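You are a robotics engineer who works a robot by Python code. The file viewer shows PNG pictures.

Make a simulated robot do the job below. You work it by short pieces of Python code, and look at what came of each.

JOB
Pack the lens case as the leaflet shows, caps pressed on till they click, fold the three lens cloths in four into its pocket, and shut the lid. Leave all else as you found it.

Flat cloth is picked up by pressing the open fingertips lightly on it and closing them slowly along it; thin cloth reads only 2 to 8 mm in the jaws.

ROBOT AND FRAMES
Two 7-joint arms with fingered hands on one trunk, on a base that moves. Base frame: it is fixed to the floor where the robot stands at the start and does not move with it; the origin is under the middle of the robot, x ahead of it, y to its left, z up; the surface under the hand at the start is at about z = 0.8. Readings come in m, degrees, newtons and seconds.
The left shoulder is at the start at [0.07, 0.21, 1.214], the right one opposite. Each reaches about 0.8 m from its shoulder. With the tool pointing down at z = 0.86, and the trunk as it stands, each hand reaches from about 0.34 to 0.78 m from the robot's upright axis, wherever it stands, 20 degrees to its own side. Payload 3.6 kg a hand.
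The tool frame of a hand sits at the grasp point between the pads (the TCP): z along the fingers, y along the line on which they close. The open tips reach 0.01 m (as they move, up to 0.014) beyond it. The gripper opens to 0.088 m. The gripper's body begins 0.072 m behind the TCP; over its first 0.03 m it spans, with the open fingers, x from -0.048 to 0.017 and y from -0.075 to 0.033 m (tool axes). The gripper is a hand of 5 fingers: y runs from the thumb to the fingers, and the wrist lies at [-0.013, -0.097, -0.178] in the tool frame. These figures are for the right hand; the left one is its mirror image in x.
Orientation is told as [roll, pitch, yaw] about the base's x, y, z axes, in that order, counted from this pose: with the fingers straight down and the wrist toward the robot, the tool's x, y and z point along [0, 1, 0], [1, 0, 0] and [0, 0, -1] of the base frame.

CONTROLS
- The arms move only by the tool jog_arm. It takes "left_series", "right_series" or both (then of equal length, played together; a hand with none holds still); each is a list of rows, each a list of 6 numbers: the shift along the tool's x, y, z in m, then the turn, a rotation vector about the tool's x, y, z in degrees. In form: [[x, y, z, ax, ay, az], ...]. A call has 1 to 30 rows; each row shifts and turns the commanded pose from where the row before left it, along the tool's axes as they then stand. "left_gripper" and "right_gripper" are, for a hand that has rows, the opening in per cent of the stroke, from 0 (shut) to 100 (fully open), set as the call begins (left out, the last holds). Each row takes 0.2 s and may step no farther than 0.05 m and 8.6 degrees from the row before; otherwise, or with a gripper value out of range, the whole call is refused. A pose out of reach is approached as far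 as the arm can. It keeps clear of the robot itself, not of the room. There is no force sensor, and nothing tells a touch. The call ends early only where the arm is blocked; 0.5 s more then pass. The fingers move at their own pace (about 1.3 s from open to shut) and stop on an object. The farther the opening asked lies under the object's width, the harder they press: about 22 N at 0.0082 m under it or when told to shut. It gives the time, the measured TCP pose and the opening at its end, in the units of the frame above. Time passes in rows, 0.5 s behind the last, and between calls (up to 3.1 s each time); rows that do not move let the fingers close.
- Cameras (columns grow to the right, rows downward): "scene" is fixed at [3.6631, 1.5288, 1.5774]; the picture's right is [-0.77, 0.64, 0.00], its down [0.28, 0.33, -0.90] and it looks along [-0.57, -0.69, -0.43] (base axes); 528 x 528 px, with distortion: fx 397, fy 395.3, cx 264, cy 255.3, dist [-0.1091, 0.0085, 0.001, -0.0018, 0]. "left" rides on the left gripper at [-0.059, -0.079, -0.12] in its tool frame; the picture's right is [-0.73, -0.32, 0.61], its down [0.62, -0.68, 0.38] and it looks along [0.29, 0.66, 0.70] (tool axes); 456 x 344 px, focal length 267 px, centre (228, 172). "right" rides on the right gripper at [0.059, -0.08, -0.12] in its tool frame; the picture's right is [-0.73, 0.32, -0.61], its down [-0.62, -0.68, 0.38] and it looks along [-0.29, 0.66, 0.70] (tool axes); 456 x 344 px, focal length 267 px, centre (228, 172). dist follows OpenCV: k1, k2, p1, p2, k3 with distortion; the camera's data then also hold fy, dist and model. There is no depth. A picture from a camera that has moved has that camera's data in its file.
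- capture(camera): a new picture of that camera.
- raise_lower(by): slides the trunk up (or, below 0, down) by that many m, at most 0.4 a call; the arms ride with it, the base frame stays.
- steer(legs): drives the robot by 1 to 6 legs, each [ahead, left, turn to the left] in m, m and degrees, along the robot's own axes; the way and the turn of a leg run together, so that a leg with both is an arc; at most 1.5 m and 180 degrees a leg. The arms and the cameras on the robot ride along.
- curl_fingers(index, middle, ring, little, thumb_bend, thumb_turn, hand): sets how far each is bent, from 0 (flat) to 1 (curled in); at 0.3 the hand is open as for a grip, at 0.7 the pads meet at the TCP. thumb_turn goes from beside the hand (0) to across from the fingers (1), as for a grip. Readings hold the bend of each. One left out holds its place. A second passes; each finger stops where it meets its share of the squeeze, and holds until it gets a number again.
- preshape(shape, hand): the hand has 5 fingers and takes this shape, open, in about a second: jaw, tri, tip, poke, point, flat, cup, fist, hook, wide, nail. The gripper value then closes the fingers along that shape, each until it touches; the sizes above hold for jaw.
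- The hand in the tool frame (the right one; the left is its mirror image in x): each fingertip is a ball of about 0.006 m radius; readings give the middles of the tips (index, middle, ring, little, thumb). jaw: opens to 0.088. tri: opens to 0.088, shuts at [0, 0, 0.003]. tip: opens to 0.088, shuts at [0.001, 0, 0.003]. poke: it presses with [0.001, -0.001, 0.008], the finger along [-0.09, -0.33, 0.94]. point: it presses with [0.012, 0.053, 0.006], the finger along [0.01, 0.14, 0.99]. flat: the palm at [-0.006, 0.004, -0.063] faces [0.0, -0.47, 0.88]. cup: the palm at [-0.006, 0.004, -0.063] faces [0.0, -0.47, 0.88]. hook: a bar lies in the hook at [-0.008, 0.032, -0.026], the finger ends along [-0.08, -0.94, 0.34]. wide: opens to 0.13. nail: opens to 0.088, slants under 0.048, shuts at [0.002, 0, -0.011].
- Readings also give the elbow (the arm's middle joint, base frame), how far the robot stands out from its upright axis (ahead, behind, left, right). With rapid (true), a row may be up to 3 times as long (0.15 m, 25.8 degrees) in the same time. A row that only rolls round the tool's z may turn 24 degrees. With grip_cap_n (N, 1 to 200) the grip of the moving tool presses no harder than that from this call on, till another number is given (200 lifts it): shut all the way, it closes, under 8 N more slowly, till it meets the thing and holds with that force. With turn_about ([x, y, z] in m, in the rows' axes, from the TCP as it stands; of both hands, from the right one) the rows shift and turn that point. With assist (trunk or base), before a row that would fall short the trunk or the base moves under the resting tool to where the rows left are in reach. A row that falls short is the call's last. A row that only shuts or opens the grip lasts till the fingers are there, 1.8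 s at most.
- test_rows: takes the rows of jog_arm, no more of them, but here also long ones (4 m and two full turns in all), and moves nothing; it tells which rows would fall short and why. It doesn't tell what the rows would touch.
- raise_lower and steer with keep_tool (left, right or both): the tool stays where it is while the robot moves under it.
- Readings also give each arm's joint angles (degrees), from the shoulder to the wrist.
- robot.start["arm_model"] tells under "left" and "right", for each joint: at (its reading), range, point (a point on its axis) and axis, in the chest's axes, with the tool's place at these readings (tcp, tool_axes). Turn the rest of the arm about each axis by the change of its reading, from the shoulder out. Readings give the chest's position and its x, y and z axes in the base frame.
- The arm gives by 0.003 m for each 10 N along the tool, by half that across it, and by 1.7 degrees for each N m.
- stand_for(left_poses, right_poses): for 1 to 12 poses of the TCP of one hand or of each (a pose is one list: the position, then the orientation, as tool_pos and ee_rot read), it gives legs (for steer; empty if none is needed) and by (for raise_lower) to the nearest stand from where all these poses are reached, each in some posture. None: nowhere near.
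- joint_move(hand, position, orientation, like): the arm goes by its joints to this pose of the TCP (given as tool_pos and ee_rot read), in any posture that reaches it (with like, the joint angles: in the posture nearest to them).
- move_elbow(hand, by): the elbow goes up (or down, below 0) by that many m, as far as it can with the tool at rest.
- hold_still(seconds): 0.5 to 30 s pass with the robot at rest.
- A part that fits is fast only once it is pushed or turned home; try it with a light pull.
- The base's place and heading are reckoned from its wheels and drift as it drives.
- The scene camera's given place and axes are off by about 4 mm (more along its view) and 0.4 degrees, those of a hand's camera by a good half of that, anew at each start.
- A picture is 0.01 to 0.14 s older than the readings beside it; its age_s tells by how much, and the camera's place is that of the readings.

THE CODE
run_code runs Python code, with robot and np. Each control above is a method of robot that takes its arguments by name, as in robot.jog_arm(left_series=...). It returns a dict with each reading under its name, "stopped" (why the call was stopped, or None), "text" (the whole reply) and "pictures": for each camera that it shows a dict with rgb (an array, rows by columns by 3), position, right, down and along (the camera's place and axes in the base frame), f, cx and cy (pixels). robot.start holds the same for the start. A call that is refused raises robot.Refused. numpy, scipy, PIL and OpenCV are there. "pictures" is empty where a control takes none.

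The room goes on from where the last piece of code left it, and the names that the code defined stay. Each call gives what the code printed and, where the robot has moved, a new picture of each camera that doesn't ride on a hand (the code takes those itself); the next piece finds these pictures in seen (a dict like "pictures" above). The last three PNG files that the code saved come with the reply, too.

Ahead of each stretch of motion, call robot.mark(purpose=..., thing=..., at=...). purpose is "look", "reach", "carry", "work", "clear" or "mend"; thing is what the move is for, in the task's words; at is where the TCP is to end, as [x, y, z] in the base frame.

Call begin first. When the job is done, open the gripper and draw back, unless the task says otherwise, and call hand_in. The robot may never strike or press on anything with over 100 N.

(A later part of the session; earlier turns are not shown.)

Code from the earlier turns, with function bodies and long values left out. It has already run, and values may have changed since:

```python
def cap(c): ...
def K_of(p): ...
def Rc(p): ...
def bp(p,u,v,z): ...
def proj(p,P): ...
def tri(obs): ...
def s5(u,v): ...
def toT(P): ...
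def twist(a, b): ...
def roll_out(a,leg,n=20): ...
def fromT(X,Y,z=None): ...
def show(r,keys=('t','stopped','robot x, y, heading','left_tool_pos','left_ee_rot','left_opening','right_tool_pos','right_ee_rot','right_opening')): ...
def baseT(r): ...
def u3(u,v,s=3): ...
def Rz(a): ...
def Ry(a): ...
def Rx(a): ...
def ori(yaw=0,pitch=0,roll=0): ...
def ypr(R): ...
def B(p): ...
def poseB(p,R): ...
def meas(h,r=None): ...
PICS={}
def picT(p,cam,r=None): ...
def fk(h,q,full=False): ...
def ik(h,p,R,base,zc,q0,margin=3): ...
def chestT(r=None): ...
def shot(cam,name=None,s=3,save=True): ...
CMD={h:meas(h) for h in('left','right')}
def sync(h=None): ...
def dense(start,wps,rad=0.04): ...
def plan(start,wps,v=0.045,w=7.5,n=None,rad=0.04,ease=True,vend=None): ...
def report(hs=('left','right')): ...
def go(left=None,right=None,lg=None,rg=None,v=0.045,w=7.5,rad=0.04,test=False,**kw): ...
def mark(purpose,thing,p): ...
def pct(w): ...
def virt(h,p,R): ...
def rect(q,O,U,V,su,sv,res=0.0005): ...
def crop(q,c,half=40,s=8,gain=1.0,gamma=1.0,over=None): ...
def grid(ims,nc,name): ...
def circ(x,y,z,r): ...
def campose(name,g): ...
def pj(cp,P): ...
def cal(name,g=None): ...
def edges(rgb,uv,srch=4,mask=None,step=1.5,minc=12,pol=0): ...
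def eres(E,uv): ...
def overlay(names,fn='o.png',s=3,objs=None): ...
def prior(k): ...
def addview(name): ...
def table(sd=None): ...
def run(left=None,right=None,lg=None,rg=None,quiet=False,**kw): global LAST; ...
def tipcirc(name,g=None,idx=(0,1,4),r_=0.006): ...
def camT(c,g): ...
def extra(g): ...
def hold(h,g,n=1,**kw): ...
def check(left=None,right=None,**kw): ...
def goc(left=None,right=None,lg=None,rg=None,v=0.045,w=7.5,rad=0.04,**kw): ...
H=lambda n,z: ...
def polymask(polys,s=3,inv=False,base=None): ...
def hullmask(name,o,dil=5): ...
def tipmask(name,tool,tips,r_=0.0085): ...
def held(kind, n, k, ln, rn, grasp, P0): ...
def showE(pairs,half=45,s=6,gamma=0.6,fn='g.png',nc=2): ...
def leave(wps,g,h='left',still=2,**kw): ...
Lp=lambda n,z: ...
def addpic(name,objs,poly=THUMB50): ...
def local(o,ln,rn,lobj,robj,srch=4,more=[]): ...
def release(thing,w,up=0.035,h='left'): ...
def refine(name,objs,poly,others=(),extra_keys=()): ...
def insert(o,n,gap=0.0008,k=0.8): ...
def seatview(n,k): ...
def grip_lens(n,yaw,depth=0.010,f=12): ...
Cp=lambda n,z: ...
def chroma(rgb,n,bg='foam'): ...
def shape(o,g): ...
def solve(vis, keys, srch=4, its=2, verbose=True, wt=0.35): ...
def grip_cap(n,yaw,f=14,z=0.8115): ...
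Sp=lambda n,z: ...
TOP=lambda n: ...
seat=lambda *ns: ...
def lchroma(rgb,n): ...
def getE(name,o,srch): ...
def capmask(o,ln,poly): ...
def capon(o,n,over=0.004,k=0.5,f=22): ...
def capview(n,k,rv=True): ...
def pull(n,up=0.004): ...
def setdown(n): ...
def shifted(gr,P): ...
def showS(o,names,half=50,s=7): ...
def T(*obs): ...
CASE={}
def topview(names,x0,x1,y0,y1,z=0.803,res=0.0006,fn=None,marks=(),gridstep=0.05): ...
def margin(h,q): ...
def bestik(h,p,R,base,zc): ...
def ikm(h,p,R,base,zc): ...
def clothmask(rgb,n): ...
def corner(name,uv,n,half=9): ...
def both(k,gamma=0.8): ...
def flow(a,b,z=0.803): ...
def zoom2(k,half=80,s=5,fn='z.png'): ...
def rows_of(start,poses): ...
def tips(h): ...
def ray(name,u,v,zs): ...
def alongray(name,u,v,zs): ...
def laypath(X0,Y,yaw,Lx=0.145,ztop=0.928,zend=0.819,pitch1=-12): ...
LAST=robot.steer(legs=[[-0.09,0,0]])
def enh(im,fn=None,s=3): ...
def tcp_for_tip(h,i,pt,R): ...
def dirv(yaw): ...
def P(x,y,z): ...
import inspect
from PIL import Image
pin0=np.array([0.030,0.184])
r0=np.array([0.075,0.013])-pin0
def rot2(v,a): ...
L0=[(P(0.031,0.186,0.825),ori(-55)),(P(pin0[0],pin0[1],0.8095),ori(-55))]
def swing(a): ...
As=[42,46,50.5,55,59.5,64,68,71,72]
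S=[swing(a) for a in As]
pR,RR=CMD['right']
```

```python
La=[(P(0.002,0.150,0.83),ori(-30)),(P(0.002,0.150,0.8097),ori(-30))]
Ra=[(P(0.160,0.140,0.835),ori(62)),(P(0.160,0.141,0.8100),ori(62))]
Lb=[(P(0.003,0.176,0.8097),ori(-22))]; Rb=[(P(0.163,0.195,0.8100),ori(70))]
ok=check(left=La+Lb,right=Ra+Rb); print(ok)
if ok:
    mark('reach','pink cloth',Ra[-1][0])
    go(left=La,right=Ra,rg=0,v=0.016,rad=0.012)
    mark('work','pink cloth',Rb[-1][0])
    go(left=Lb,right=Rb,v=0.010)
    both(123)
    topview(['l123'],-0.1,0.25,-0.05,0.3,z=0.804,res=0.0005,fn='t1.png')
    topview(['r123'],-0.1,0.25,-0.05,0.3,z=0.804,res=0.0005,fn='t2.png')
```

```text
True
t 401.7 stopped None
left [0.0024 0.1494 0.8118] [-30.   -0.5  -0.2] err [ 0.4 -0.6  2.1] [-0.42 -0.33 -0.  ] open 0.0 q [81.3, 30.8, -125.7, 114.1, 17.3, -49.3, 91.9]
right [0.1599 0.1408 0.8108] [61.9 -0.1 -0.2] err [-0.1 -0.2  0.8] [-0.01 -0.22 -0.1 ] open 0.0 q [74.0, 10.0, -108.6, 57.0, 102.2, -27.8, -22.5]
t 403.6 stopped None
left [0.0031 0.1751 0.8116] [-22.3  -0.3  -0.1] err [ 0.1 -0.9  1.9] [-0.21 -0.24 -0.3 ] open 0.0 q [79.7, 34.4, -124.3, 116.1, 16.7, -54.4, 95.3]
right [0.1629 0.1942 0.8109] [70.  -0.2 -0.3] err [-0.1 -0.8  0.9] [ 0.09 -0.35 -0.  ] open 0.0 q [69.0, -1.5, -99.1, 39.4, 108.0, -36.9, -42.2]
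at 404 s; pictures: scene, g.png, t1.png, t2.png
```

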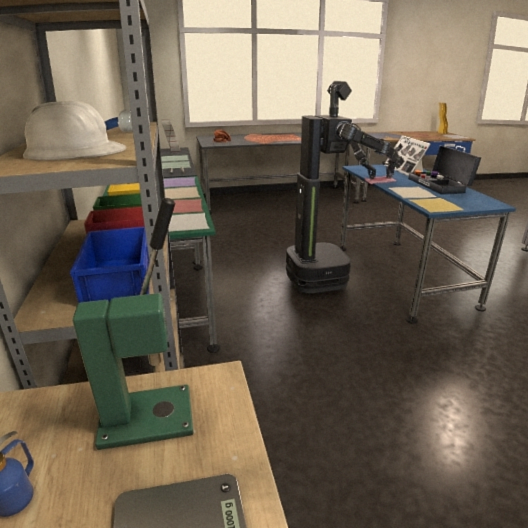

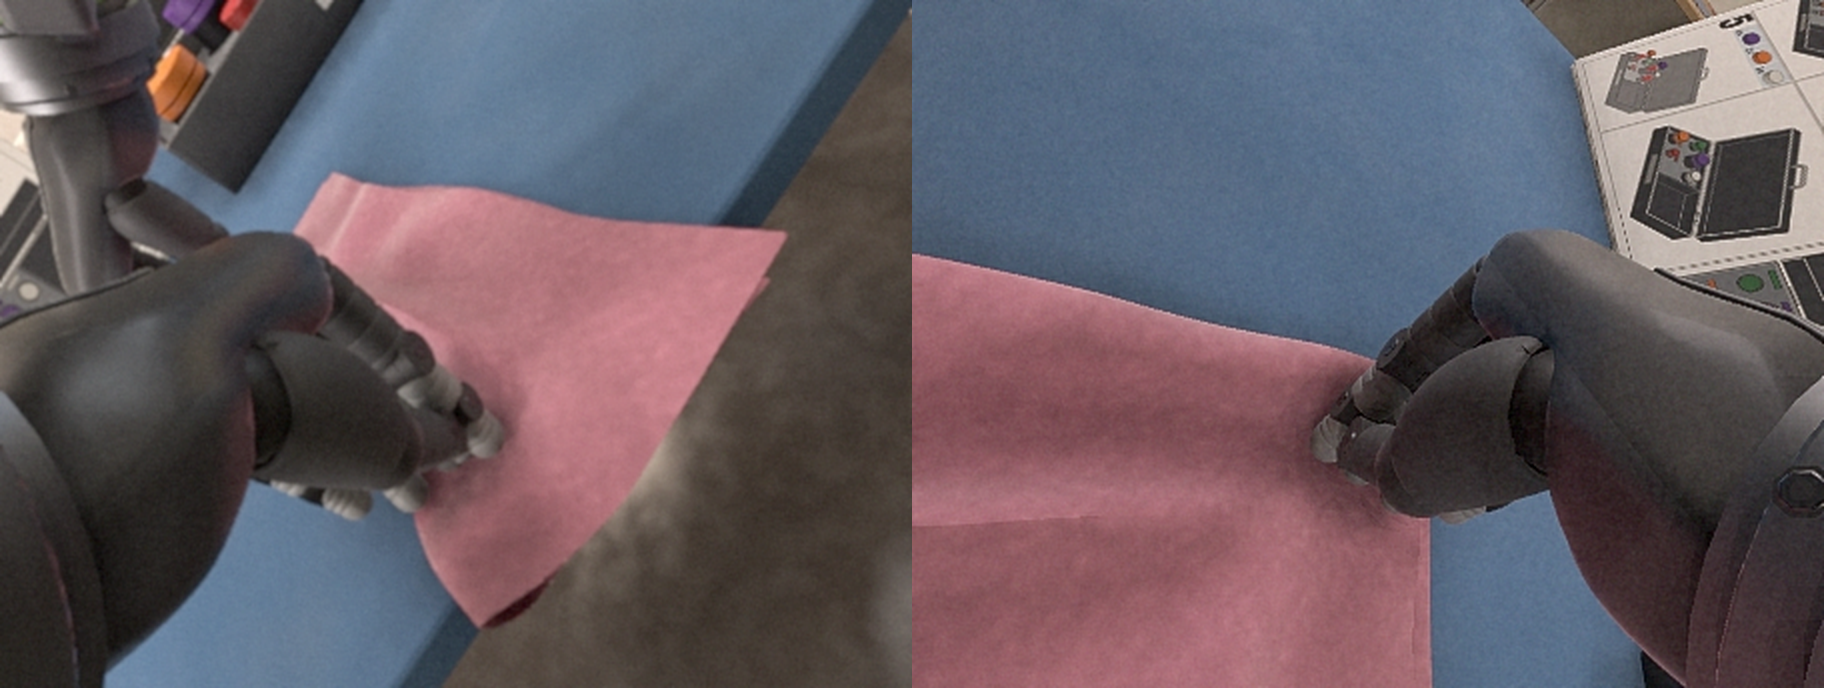

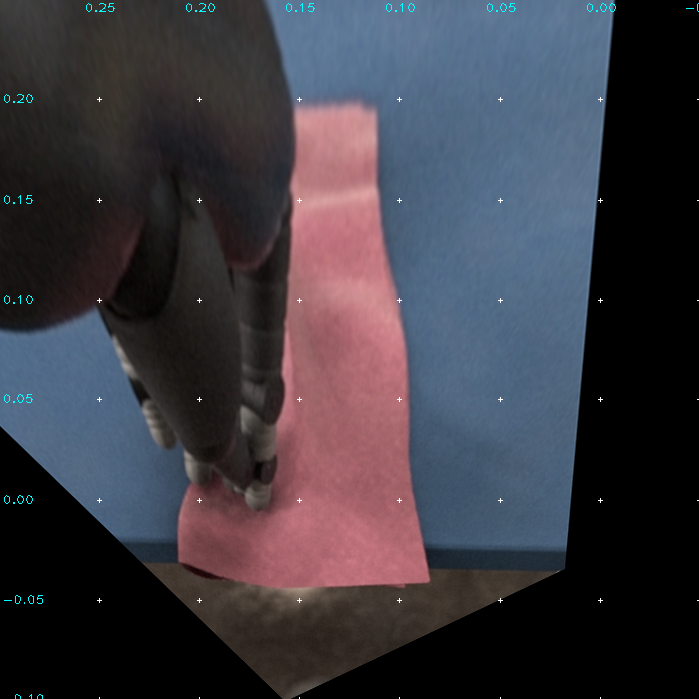

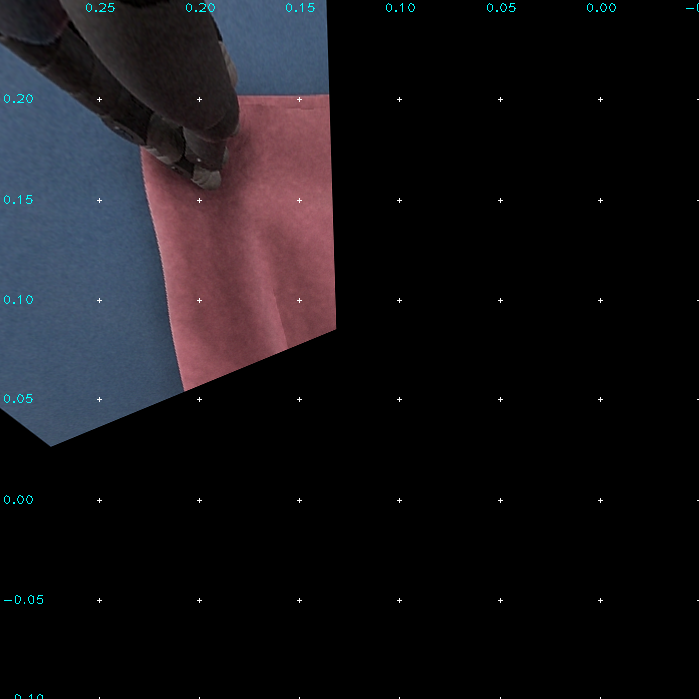

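```python
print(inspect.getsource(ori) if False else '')
print(np.round(ori(25,-55),2)); print(np.round(ori(25,0,10),2))
for j,a in enumerate(robot.start['arm_model']['right']['joints'] if 'joints' in robot.start['arm_model']['right'] else []): print(j,a['range'])
for bx in (-0.43,-0.5,-0.56):
  for zc in (1.214,1.12):
    for pit in (-45,-55):
        a=ikm('right',P(-0.029,0.105,0.808),ori(25,pit),(bx,0.15,0),zc)
        print(bx,zc,pit,a if not isinstance(a,list) else [np.round(x) if not isinstance(x,tuple) else x for x in a][:3])
```

```text
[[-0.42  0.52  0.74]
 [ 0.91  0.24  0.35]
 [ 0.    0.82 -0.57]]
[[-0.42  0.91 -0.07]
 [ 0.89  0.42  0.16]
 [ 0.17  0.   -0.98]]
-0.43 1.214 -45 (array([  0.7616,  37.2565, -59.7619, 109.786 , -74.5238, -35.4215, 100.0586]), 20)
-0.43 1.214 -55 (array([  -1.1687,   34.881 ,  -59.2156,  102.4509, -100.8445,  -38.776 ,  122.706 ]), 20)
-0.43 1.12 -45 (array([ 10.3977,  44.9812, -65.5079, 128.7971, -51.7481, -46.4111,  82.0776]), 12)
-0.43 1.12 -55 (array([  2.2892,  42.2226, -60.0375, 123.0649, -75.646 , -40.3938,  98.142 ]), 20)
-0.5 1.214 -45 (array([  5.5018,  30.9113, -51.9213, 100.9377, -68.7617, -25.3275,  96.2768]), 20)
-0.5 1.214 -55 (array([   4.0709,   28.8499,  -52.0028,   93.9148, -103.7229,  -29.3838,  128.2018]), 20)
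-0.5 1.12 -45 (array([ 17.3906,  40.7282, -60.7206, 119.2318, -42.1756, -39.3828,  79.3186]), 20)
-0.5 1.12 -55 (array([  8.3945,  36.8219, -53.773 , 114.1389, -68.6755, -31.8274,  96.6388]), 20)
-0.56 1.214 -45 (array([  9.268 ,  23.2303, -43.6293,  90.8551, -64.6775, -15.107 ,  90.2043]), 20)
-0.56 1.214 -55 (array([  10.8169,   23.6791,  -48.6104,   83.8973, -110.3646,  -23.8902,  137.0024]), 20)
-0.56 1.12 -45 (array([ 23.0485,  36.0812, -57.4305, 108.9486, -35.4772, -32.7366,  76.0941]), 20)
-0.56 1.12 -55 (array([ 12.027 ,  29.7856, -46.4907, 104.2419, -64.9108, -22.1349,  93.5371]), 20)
at 404 s; pictures: none, as the robot has not moved
```

```python
YL,YR=0.197,0.105
def clampR(h,pit=-55,yaw=25): return ori(-yaw if h=='left' else yaw,pit)
Lw=[(P(0.003,0.184,0.8097),ori(-22)),(P(-0.005,0.19,0.85),ori(-22,-8)),(P(-0.07,YL+0.02,0.85),ori(-25,-40)),(P(-0.07,YL+0.015,0.815),clampR('left')),(P(-0.029,YL,0.808),clampR('left'))]
Rw=[(P(0.163,0.194,0.83),ori(70)),(P(0.11,0.09,0.87),ori(50,-8)),(P(-0.07,YR-0.03,0.86),ori(25,-40)),(P(-0.07,YR-0.015,0.815),clampR('right')),(P(-0.029,YR,0.808),clampR('right'))]
print(check(left=Lw,right=Rw,v=0.03))
Lh=[(P(0.05,YL,0.95),ori(-25,-45,-5)),(P(0.14,YL,1.10),ori(-25,-30,-10))]
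Rh=[(P(0.05,YR,0.95),ori(25,-45,5)),(P(0.14,YR,1.10),ori(25,-30,10))]
print(check(left=Lw+Lh,right=Rw+Rh,v=0.045))
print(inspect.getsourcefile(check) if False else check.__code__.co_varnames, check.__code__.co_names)
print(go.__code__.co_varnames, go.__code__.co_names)
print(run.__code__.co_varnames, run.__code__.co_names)
```

```text
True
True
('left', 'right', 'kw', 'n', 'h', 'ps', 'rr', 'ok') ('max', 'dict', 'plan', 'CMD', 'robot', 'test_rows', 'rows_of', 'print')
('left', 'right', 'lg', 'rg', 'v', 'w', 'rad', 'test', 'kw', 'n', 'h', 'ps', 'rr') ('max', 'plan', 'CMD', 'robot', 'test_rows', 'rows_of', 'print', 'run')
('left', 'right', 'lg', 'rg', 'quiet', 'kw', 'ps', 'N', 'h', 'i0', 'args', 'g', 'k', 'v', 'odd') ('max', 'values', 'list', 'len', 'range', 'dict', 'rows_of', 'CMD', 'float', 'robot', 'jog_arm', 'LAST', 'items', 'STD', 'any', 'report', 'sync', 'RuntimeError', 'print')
at 406 s; pictures: scene
```

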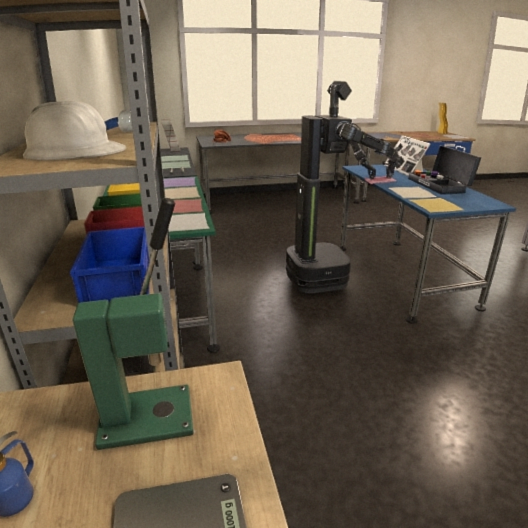

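```python
mark('work','pink cloth',Lw[0][0])
go(left=[Lw[0],(P(0.003,0.184,0.83),ori(-22))],right=[(P(0.163,0.194,0.835),ori(70))],v=0.008,rad=0.002)
mark('reach','pink cloth',P(-0.029,YR,0.808))
go(left=[(P(-0.02,0.205,0.86),ori(-22,-12)),(P(-0.075,YL+0.022,0.85),ori(-25,-42)),(P(-0.072,YL+0.018,0.812),clampR('left'))],
   right=[(P(0.10,0.09,0.875),ori(50,-8)),(P(-0.075,YR-0.03,0.86),ori(25,-42)),(P(-0.072,YR-0.018,0.812),clampR('right'))],lg=pct(0.038),rg=pct(0.038),v=0.04)
tips('left');tips('right')
both(124)
```

```text
t 408.6 stopped None
left [0.0025 0.1844 0.8304] [-22.2  -0.2  -0.1] err [-0.5  0.4  0.4] [-0.17 -0.15 -0.2 ] open 0.0 q [83.2, 36.6, -125.2, 119.5, 18.7, -54.5, 94.7]
right [0.1635 0.1934 0.8359] [70.  -0.1 -0.3] err [ 0.5 -0.6  0.9] [-0.01 -0.32 -0.  ] open 0.0 q [71.0, 1.4, -96.7, 45.8, 102.3, -38.8, -35.9]
t 412.4 stopped None
left [-0.0721  0.2151  0.8122] [-24.7 -54.9  -0.2] err [-0.1  0.1  0.2] [-0.06  0.14  0.14] open 0.0351 q [31.0, 50.6, -108.8, 109.0, -86.5, -71.6, 128.0]
right [-0.0708  0.0864  0.8119] [ 25.  -55.3  -0.1] err [ 1.2 -0.6 -0.1] [ 0.07 -0.3  -0.08] open 0.0365 q [11.3, 37.2, -83.8, 105.7, -90.1, -57.9, 115.0]
left tips y [ 24.5  24.5  25.8  25.9 -25.6] z [ 4.1  2.4  0.4 -9.9  3.1] thumb x 0.5 dist idx/mid/ring [50.4 50.8 56.5]
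right tips y [ 25.7  25.6  24.6  26.4 -25.7] z [  2.5   3.2   0.3 -10.7   3.8] thumb x -0.3 dist idx/mid/ring [51.6 52.  55.3]
at 412 s; pictures: scene, g.png
```

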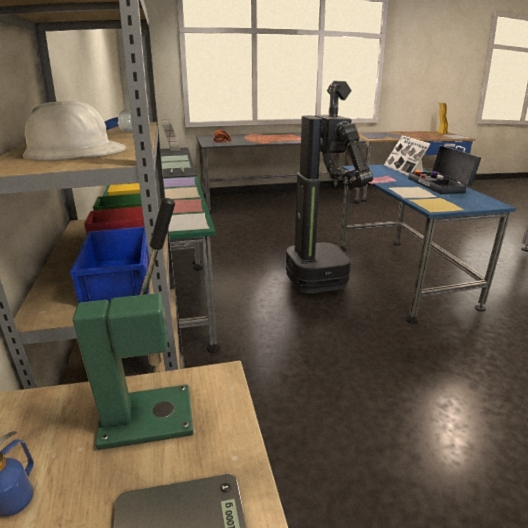

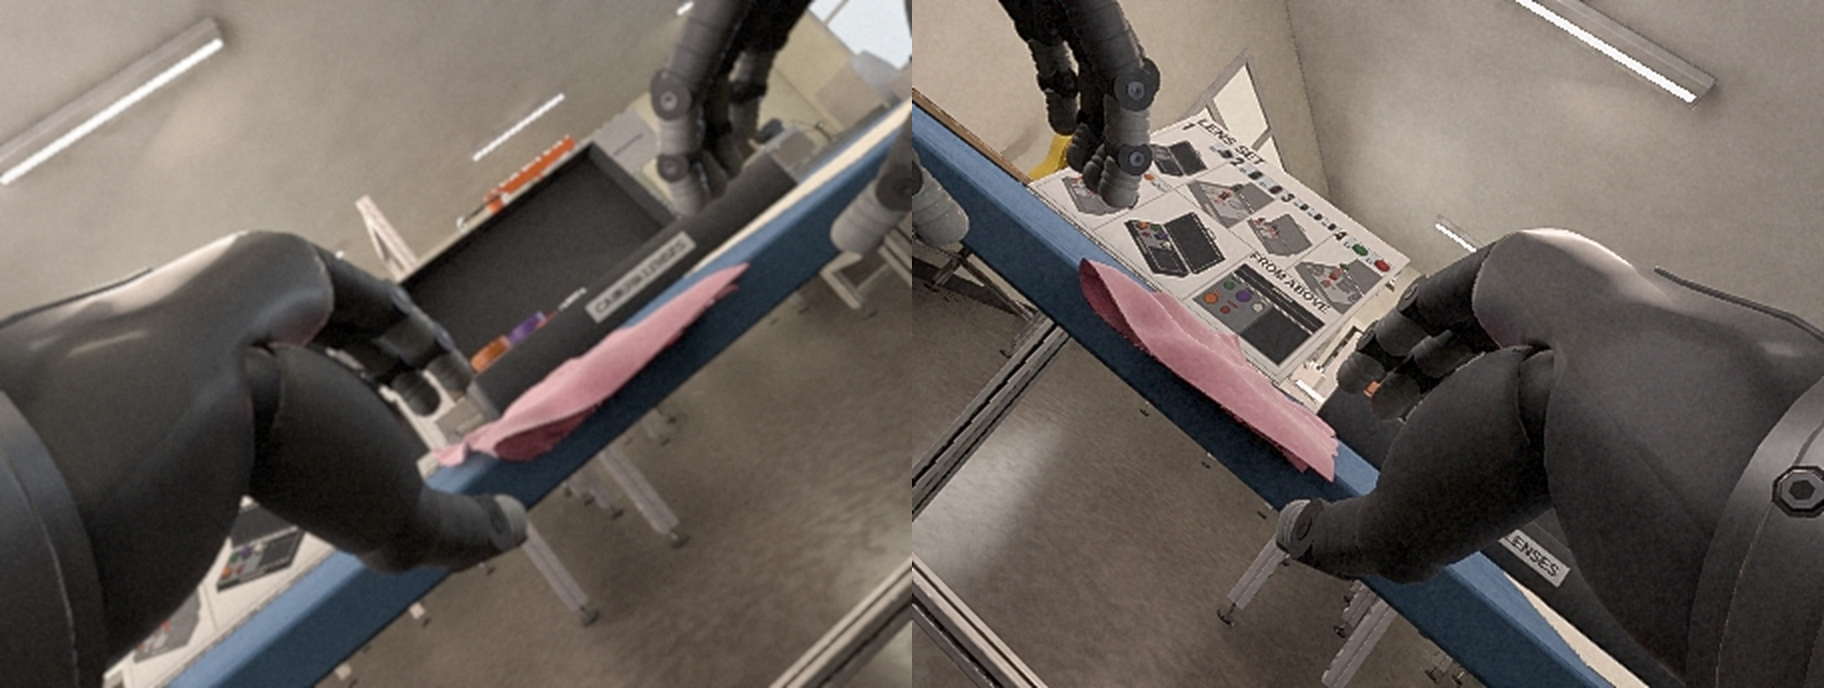

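```python
def T2(k,l,r):
    return T((f'l{k}',l[0]*1.5,l[1]*1.5),(f'r{k}',(r[0]-912)*1.5,r[1]*1.5))
print(T2(124,(748,264),(1333,481)))
print(T2(124,(738,287),(1304,472)))
print(T2(124,(496,447),(1081,265)))
ims=[crop(PICS['l124'],(300,180),half=90,s=5),crop(PICS['r124'],(150,185),half=90,s=5)]
grid(ims,2,'z.png')
```

```text
(array([-0.0364,  0.0839,  0.7972]), np.float64(0.9))
(array([-0.0367,  0.0938,  0.7931]), np.float64(1.2))
(array([-0.042 ,  0.2059,  0.8023]), np.float64(0.4))
at 412 s; pictures: z.png
```

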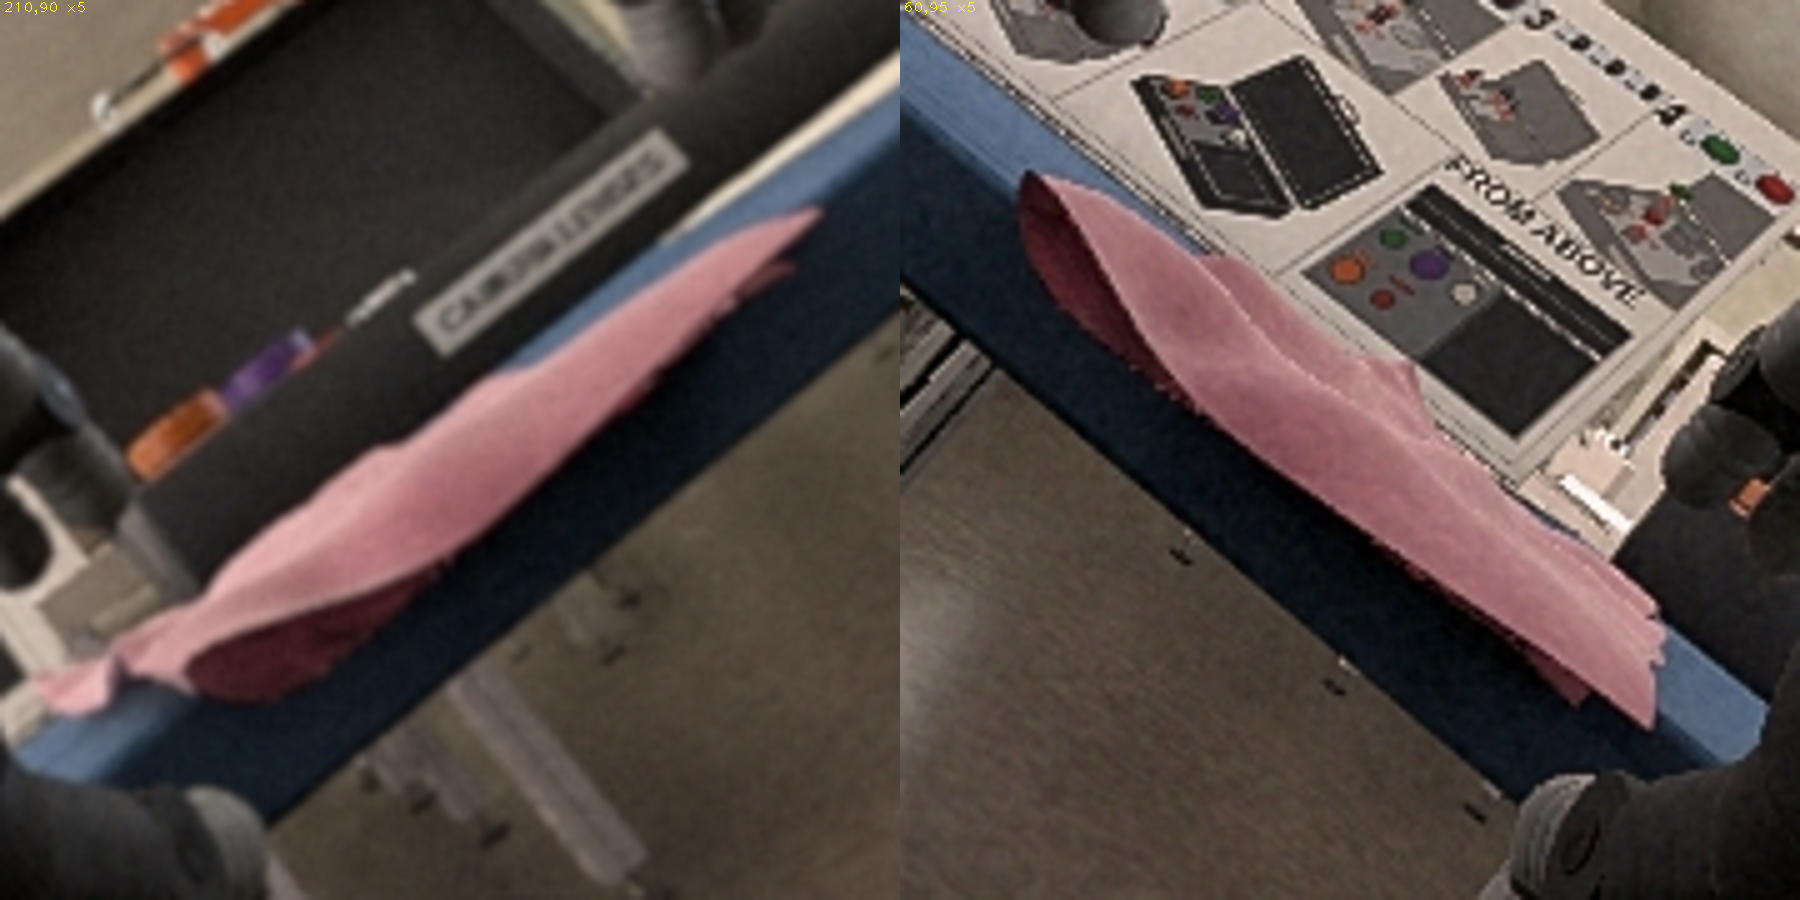

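```python
YL,YR=0.196,0.107
mark('reach','pink cloth',P(-0.027,YR,0.81))
go(left=[(P(-0.05,YL+0.009,0.806),clampR('left')),(P(-0.0265,YL,0.806),clampR('left'))],right=[(P(-0.05,YR-0.009,0.8035),clampR('right')),(P(-0.027,YR,0.8035),clampR('right'))],v=0.012,rad=0.01)
both(125)
run(left=[(P(-0.0265,YL,z),clampR('left')) for z in (0.807,0.8085,0.810,0.811,0.811)],right=[(P(-0.0275,YR,z),clampR('right')) for z in (0.8055,0.8075,0.8095,0.8105,0.8105)],lg=0,rg=0,grip_cap_n=14)
tips('left');tips('right')
import shutil; shutil.copy('g.png','g0.png')
both(126)
```

```text
t 414.0 stopped None
left [-0.0267  0.1959  0.8062] [-24.6 -55.   -0.2] err [-0.2 -0.1  0.2] [-0.1   0.05  0.24] open 0.0351 q [31.0, 46.4, -101.8, 103.8, -83.7, -65.2, 128.7]
right [-0.0264  0.1063  0.8039] [ 25.  -55.3  -0.1] err [ 0.6 -0.7  0.4] [ 0.07 -0.3  -0.08] open 0.0365 q [15.3, 31.9, -81.5, 98.9, -87.3, -54.0, 116.2]
t 415.6 stopped None
left [-0.0266  0.1963  0.8112] [-24.7 -55.   -0.2] err [-0.1  0.3  0.2] [-0.1   0.05  0.14] open 0.0 q [31.2, 47.0, -101.5, 105.0, -83.4, -64.9, 128.0]
right [-0.027   0.1067  0.8104] [ 25.  -55.3  -0.1] err [ 0.5 -0.3 -0.1] [ 0.07 -0.3  -0.08] open 0.0 q [15.2, 32.4, -81.2, 100.5, -86.4, -53.7, 114.8]
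left tips y [ 2.8  2.9  2.9  3.5 -8.7] z [ 3.9  4.6 -0.3 -9.7  4.6] thumb x -0.1 dist idx/mid/ring [12.4 15.2 27.2]
right tips y [ 5.1  5.9  1.6  5.2 -8.2] z [ 4.   1.9  1.3 -9.9  3.1] thumb x 0.1 dist idx/mid/ring [14.2 17.2 25.3]
at 416 s; pictures: scene, g0.png, g.png
```

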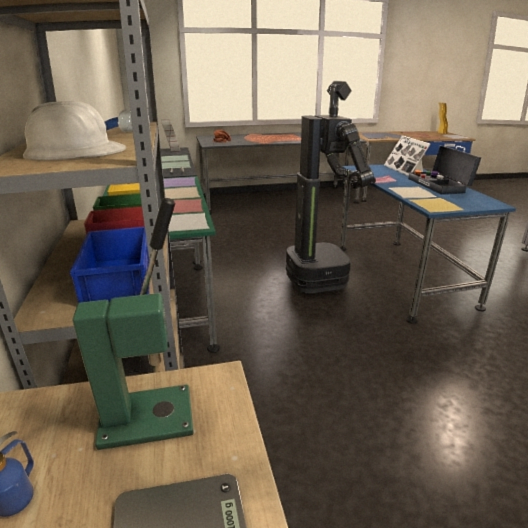

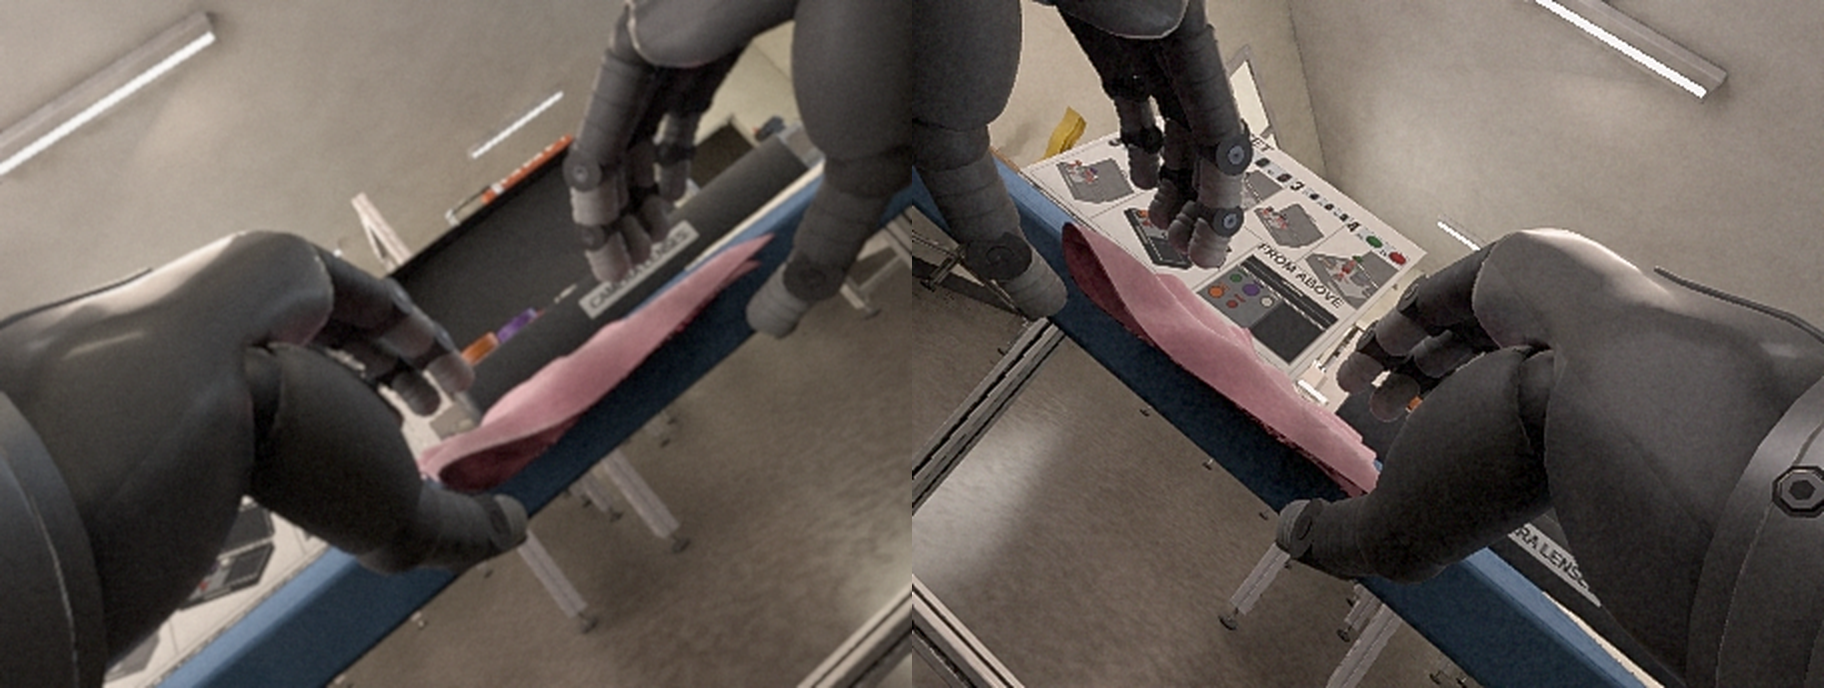

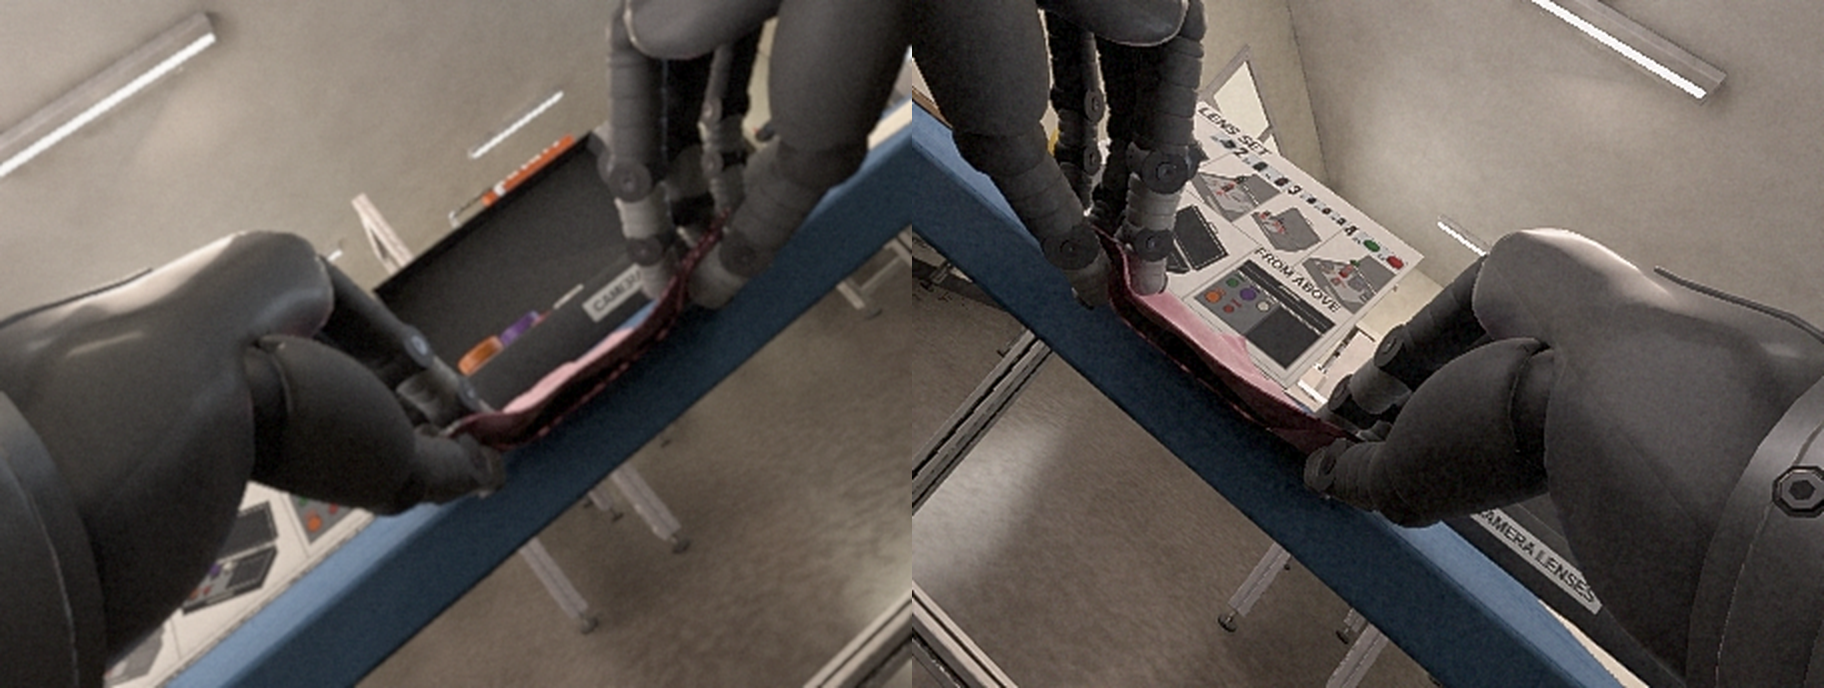

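```python
def pair(x,yc,z,sep=0.091,yaw=24,pit=-28,rol=8):
    return (P(x,yc+sep/2,z),ori(-yaw,pit,-rol)),(P(x,yc-sep/2,z),ori(yaw,pit,rol))
def pgo(ws,test=False,**kw):
    L=[w[0] for w in ws];R_=[w[1] for w in ws]
    if test: return check(left=L,right=R_,**{k:v for k,v in kw.items() if k in('v','w','rad')})
    return go(left=L,right=R_,**kw)
ws=[pair(-0.022,0.1515,0.84,0.089,25,-55,0),pair(0.05,0.15,0.95,0.09,25,-45,4),pair(0.12,0.14,1.06,0.091,24,-32,8),pair(0.12,0.107,1.11)]
dx,dy=-0.227,0.286
lay=[pair(0.35+dx,0.107,1.04),pair(0.485+dx,0.107,0.90,pit=-22),pair(0.365+dx,0.107,0.835,pit=-18)]
ok=pgo(ws+lay,test=True,v=0.045);print(ok)
mark('carry','pink cloth',ws[-1][1][0])
pgo(ws,v=0.025)
tips('left');tips('right')
both(127)
def scn(name='s',box=(345,105,495,235)):
    q=shot('scene',name,1,False); im=Image.fromarray(PICS[name]['rgb'][box[1]:box[3],box[0]:box[2]]); im.resize((im.width*7,im.height*7),Image.LANCZOS).save('s.png')
scn()
```

```text
True
t 420.3 stopped None
left [0.1192 0.1524 1.111 ] [-23.9 -28.2  -8.2] err [-0.8 -0.1  1. ] [-0.24 -0.11  0.01] open 0.0 q [98.3, 48.1, -98.4, 121.5, 33.7, -44.7, 78.8]
right [0.1195 0.0616 1.1107] [ 23.9 -28.1   8.1] err [-0.5  0.1  0.7] [ 0.12 -0.06 -0.05] open 0.0 q [73.4, 45.3, -69.5, 121.3, 36.3, -55.9, 60.3]
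left tips y [ 3.2  2.  -1.7 -0.7 -7.6] z [ 3.8  5.  -0.3 -9.9  3.4] thumb x 0.0 dist idx/mid/ring [11.8 13.6 24.6]
right tips y [ 4.5  3.6 -2.2 -0.5 -4.7] z [  4.2   6.4   0.8 -10.3   3.7] thumb x -0.8 dist idx/mid/ring [10.3 12.7 22.1]
at 421 s; pictures: scene, g.png, s.png
```

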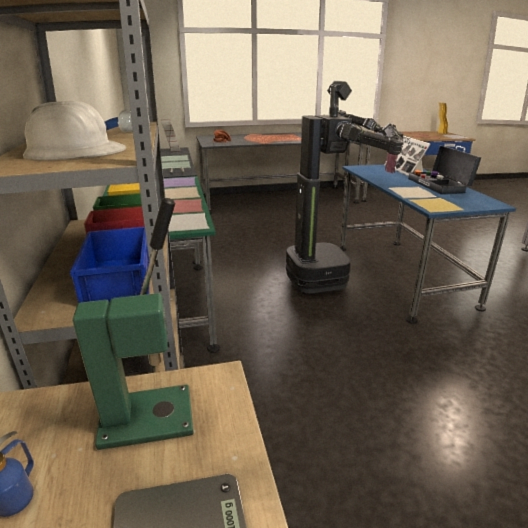

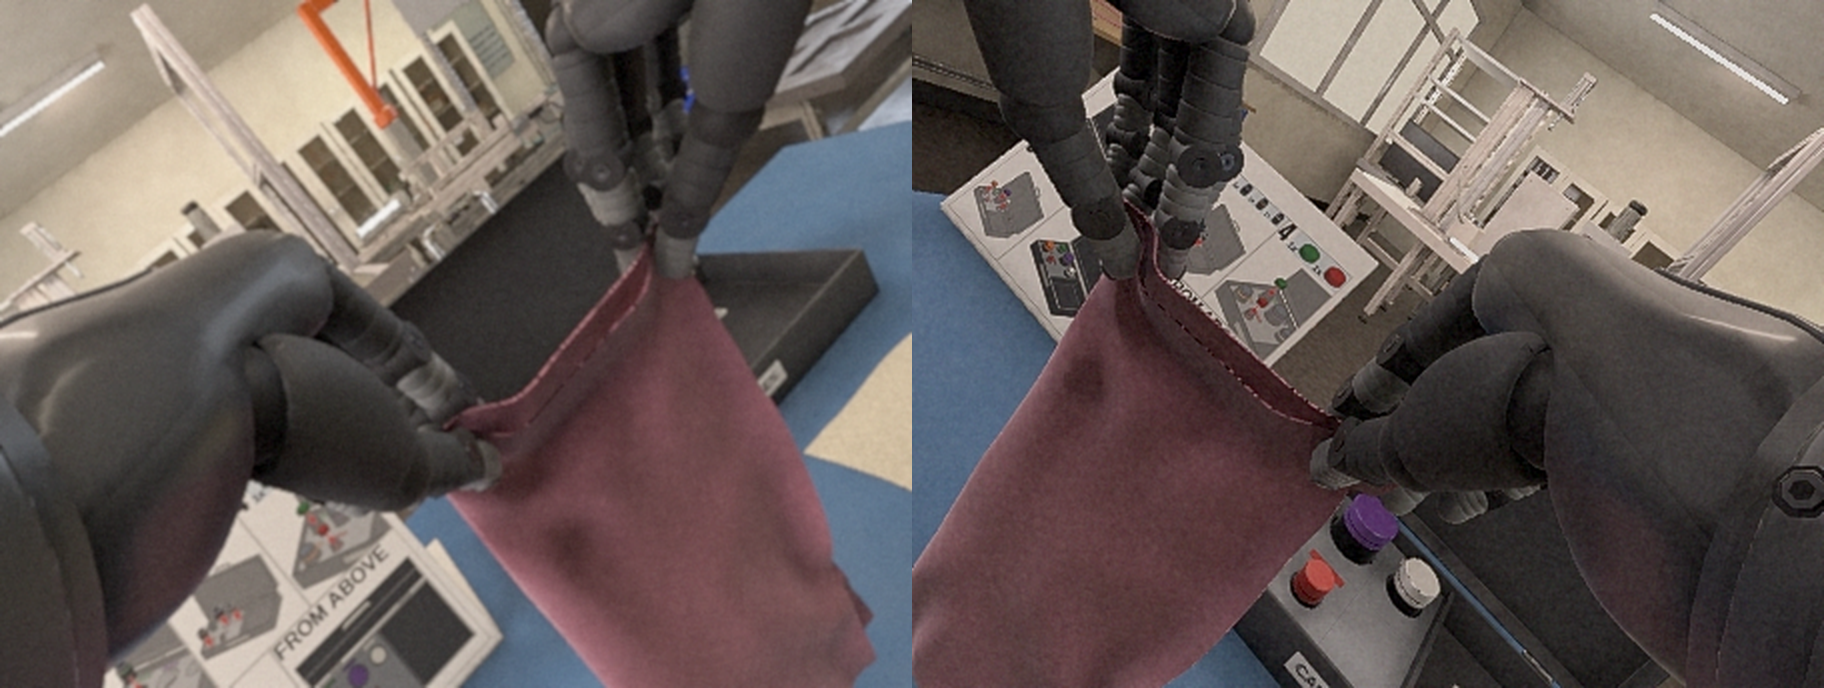

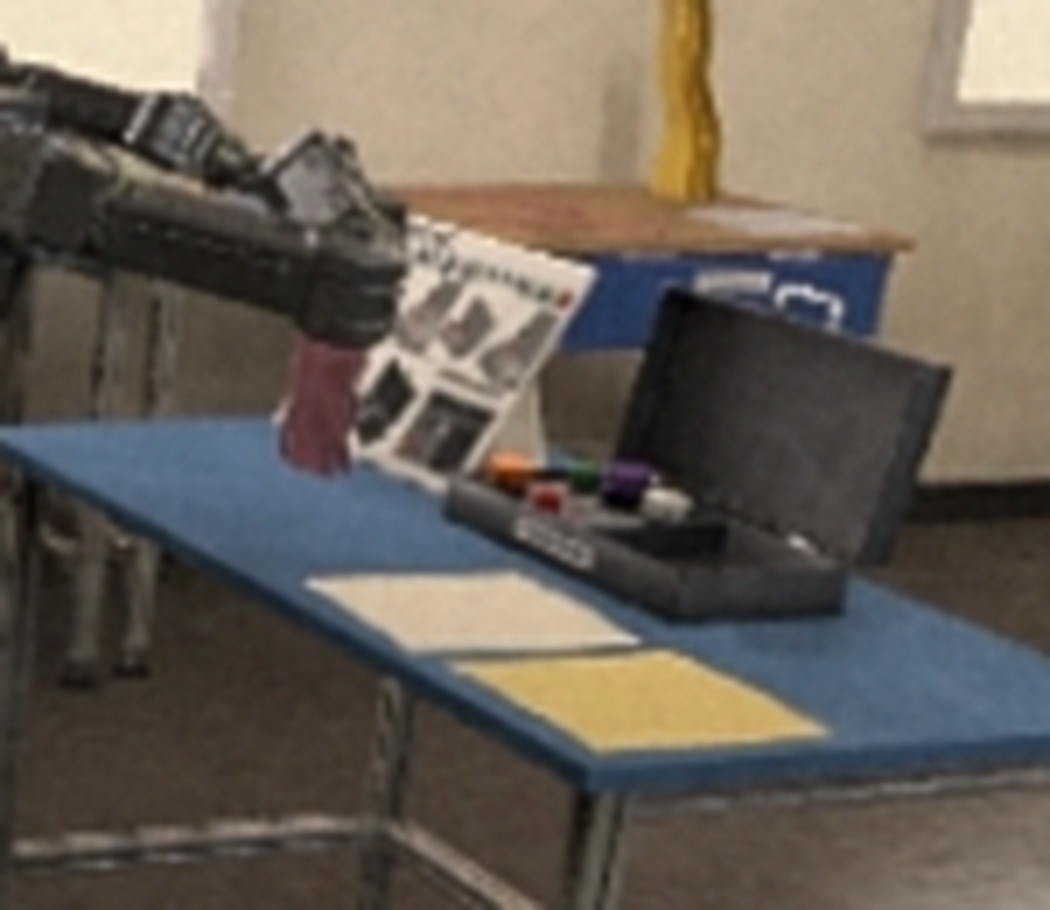

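```python
mark('carry','pink cloth',P(0.347,-0.225,1.11))
leg=twist(baseT(LAST),(-0.2,-0.183,0.0));print(leg)
LAST=robot.steer(legs=[leg]);sync();print(LAST['stopped'],baseT(LAST));report()
tips('left');tips('right')
both(128);scn()
print(CASE)
```

```text
[0.2267424446870451, -0.2859501401247535, -0.19999999999998863]
None (np.float64(-0.204536524650001), np.float64(-0.17780275612065044), -0.4000000000000057)
t 424.4 stopped None
left [ 0.3476 -0.1346  1.1109] [-24.6 -28.3  -8.2] err [0. 0. 0.] [0. 0. 0.] open 0.0 q [98.2, 48.2, -98.4, 121.7, 33.5, -44.7, 78.9]
right [ 0.3474 -0.2258  1.1104] [ 23.2 -28.2   8.1] err [0. 0. 0.] [0. 0. 0.] open 0.0 q [73.3, 45.2, -69.5, 121.3, 36.2, -55.8, 60.3]
left tips y [ 5.2  2.  -1.7 -0.7 -7.6] z [ 5.   5.  -0.3 -9.9  3.4] thumb x 0.0 dist idx/mid/ring [13.9 13.6 24.6]
right tips y [ 4.4  4.  -2.2 -0.5 -4.7] z [  4.4   4.9   0.8 -10.3   3.7] thumb x -0.8 dist idx/mid/ring [10.2 12.7 22.1]
{'pocket_BR_floor': array([ 0.5187, -0.2828,  0.8035]), 'case_BR_top': array([ 0.5203, -0.282 ,  0.8517]), 'div_back_top': array([ 0.5177, -0.0861,  0.8511]), 'div_front': array([ 0.3212, -0.08  ,  0.8498]), 'case_BL_top': array([0.5269, 0.1448, 0.8541]), 'hingeR_c': array([ 0.5222, -0.1941,  0.8579]), 'hingeL_c': array([0.5314, 0.0613, 0.8548]), 'lid_BR': array([ 0.5261, -0.2816,  0.859 ]), 'lid_BL': array([0.5384, 0.1466, 0.8575]), 'handle_L': array([ 0.5883, -0.0252,  1.0611]), 'handle_R': array([ 0.5903, -0.1151,  1.0592]), 'handle_topR': array([ 0.5901, -0.1097,  1.0892]), 'handle_topL': array([ 0.5964, -0.0293,  1.0866])}
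at 425 s; pictures: scene, g.png, s.png
```

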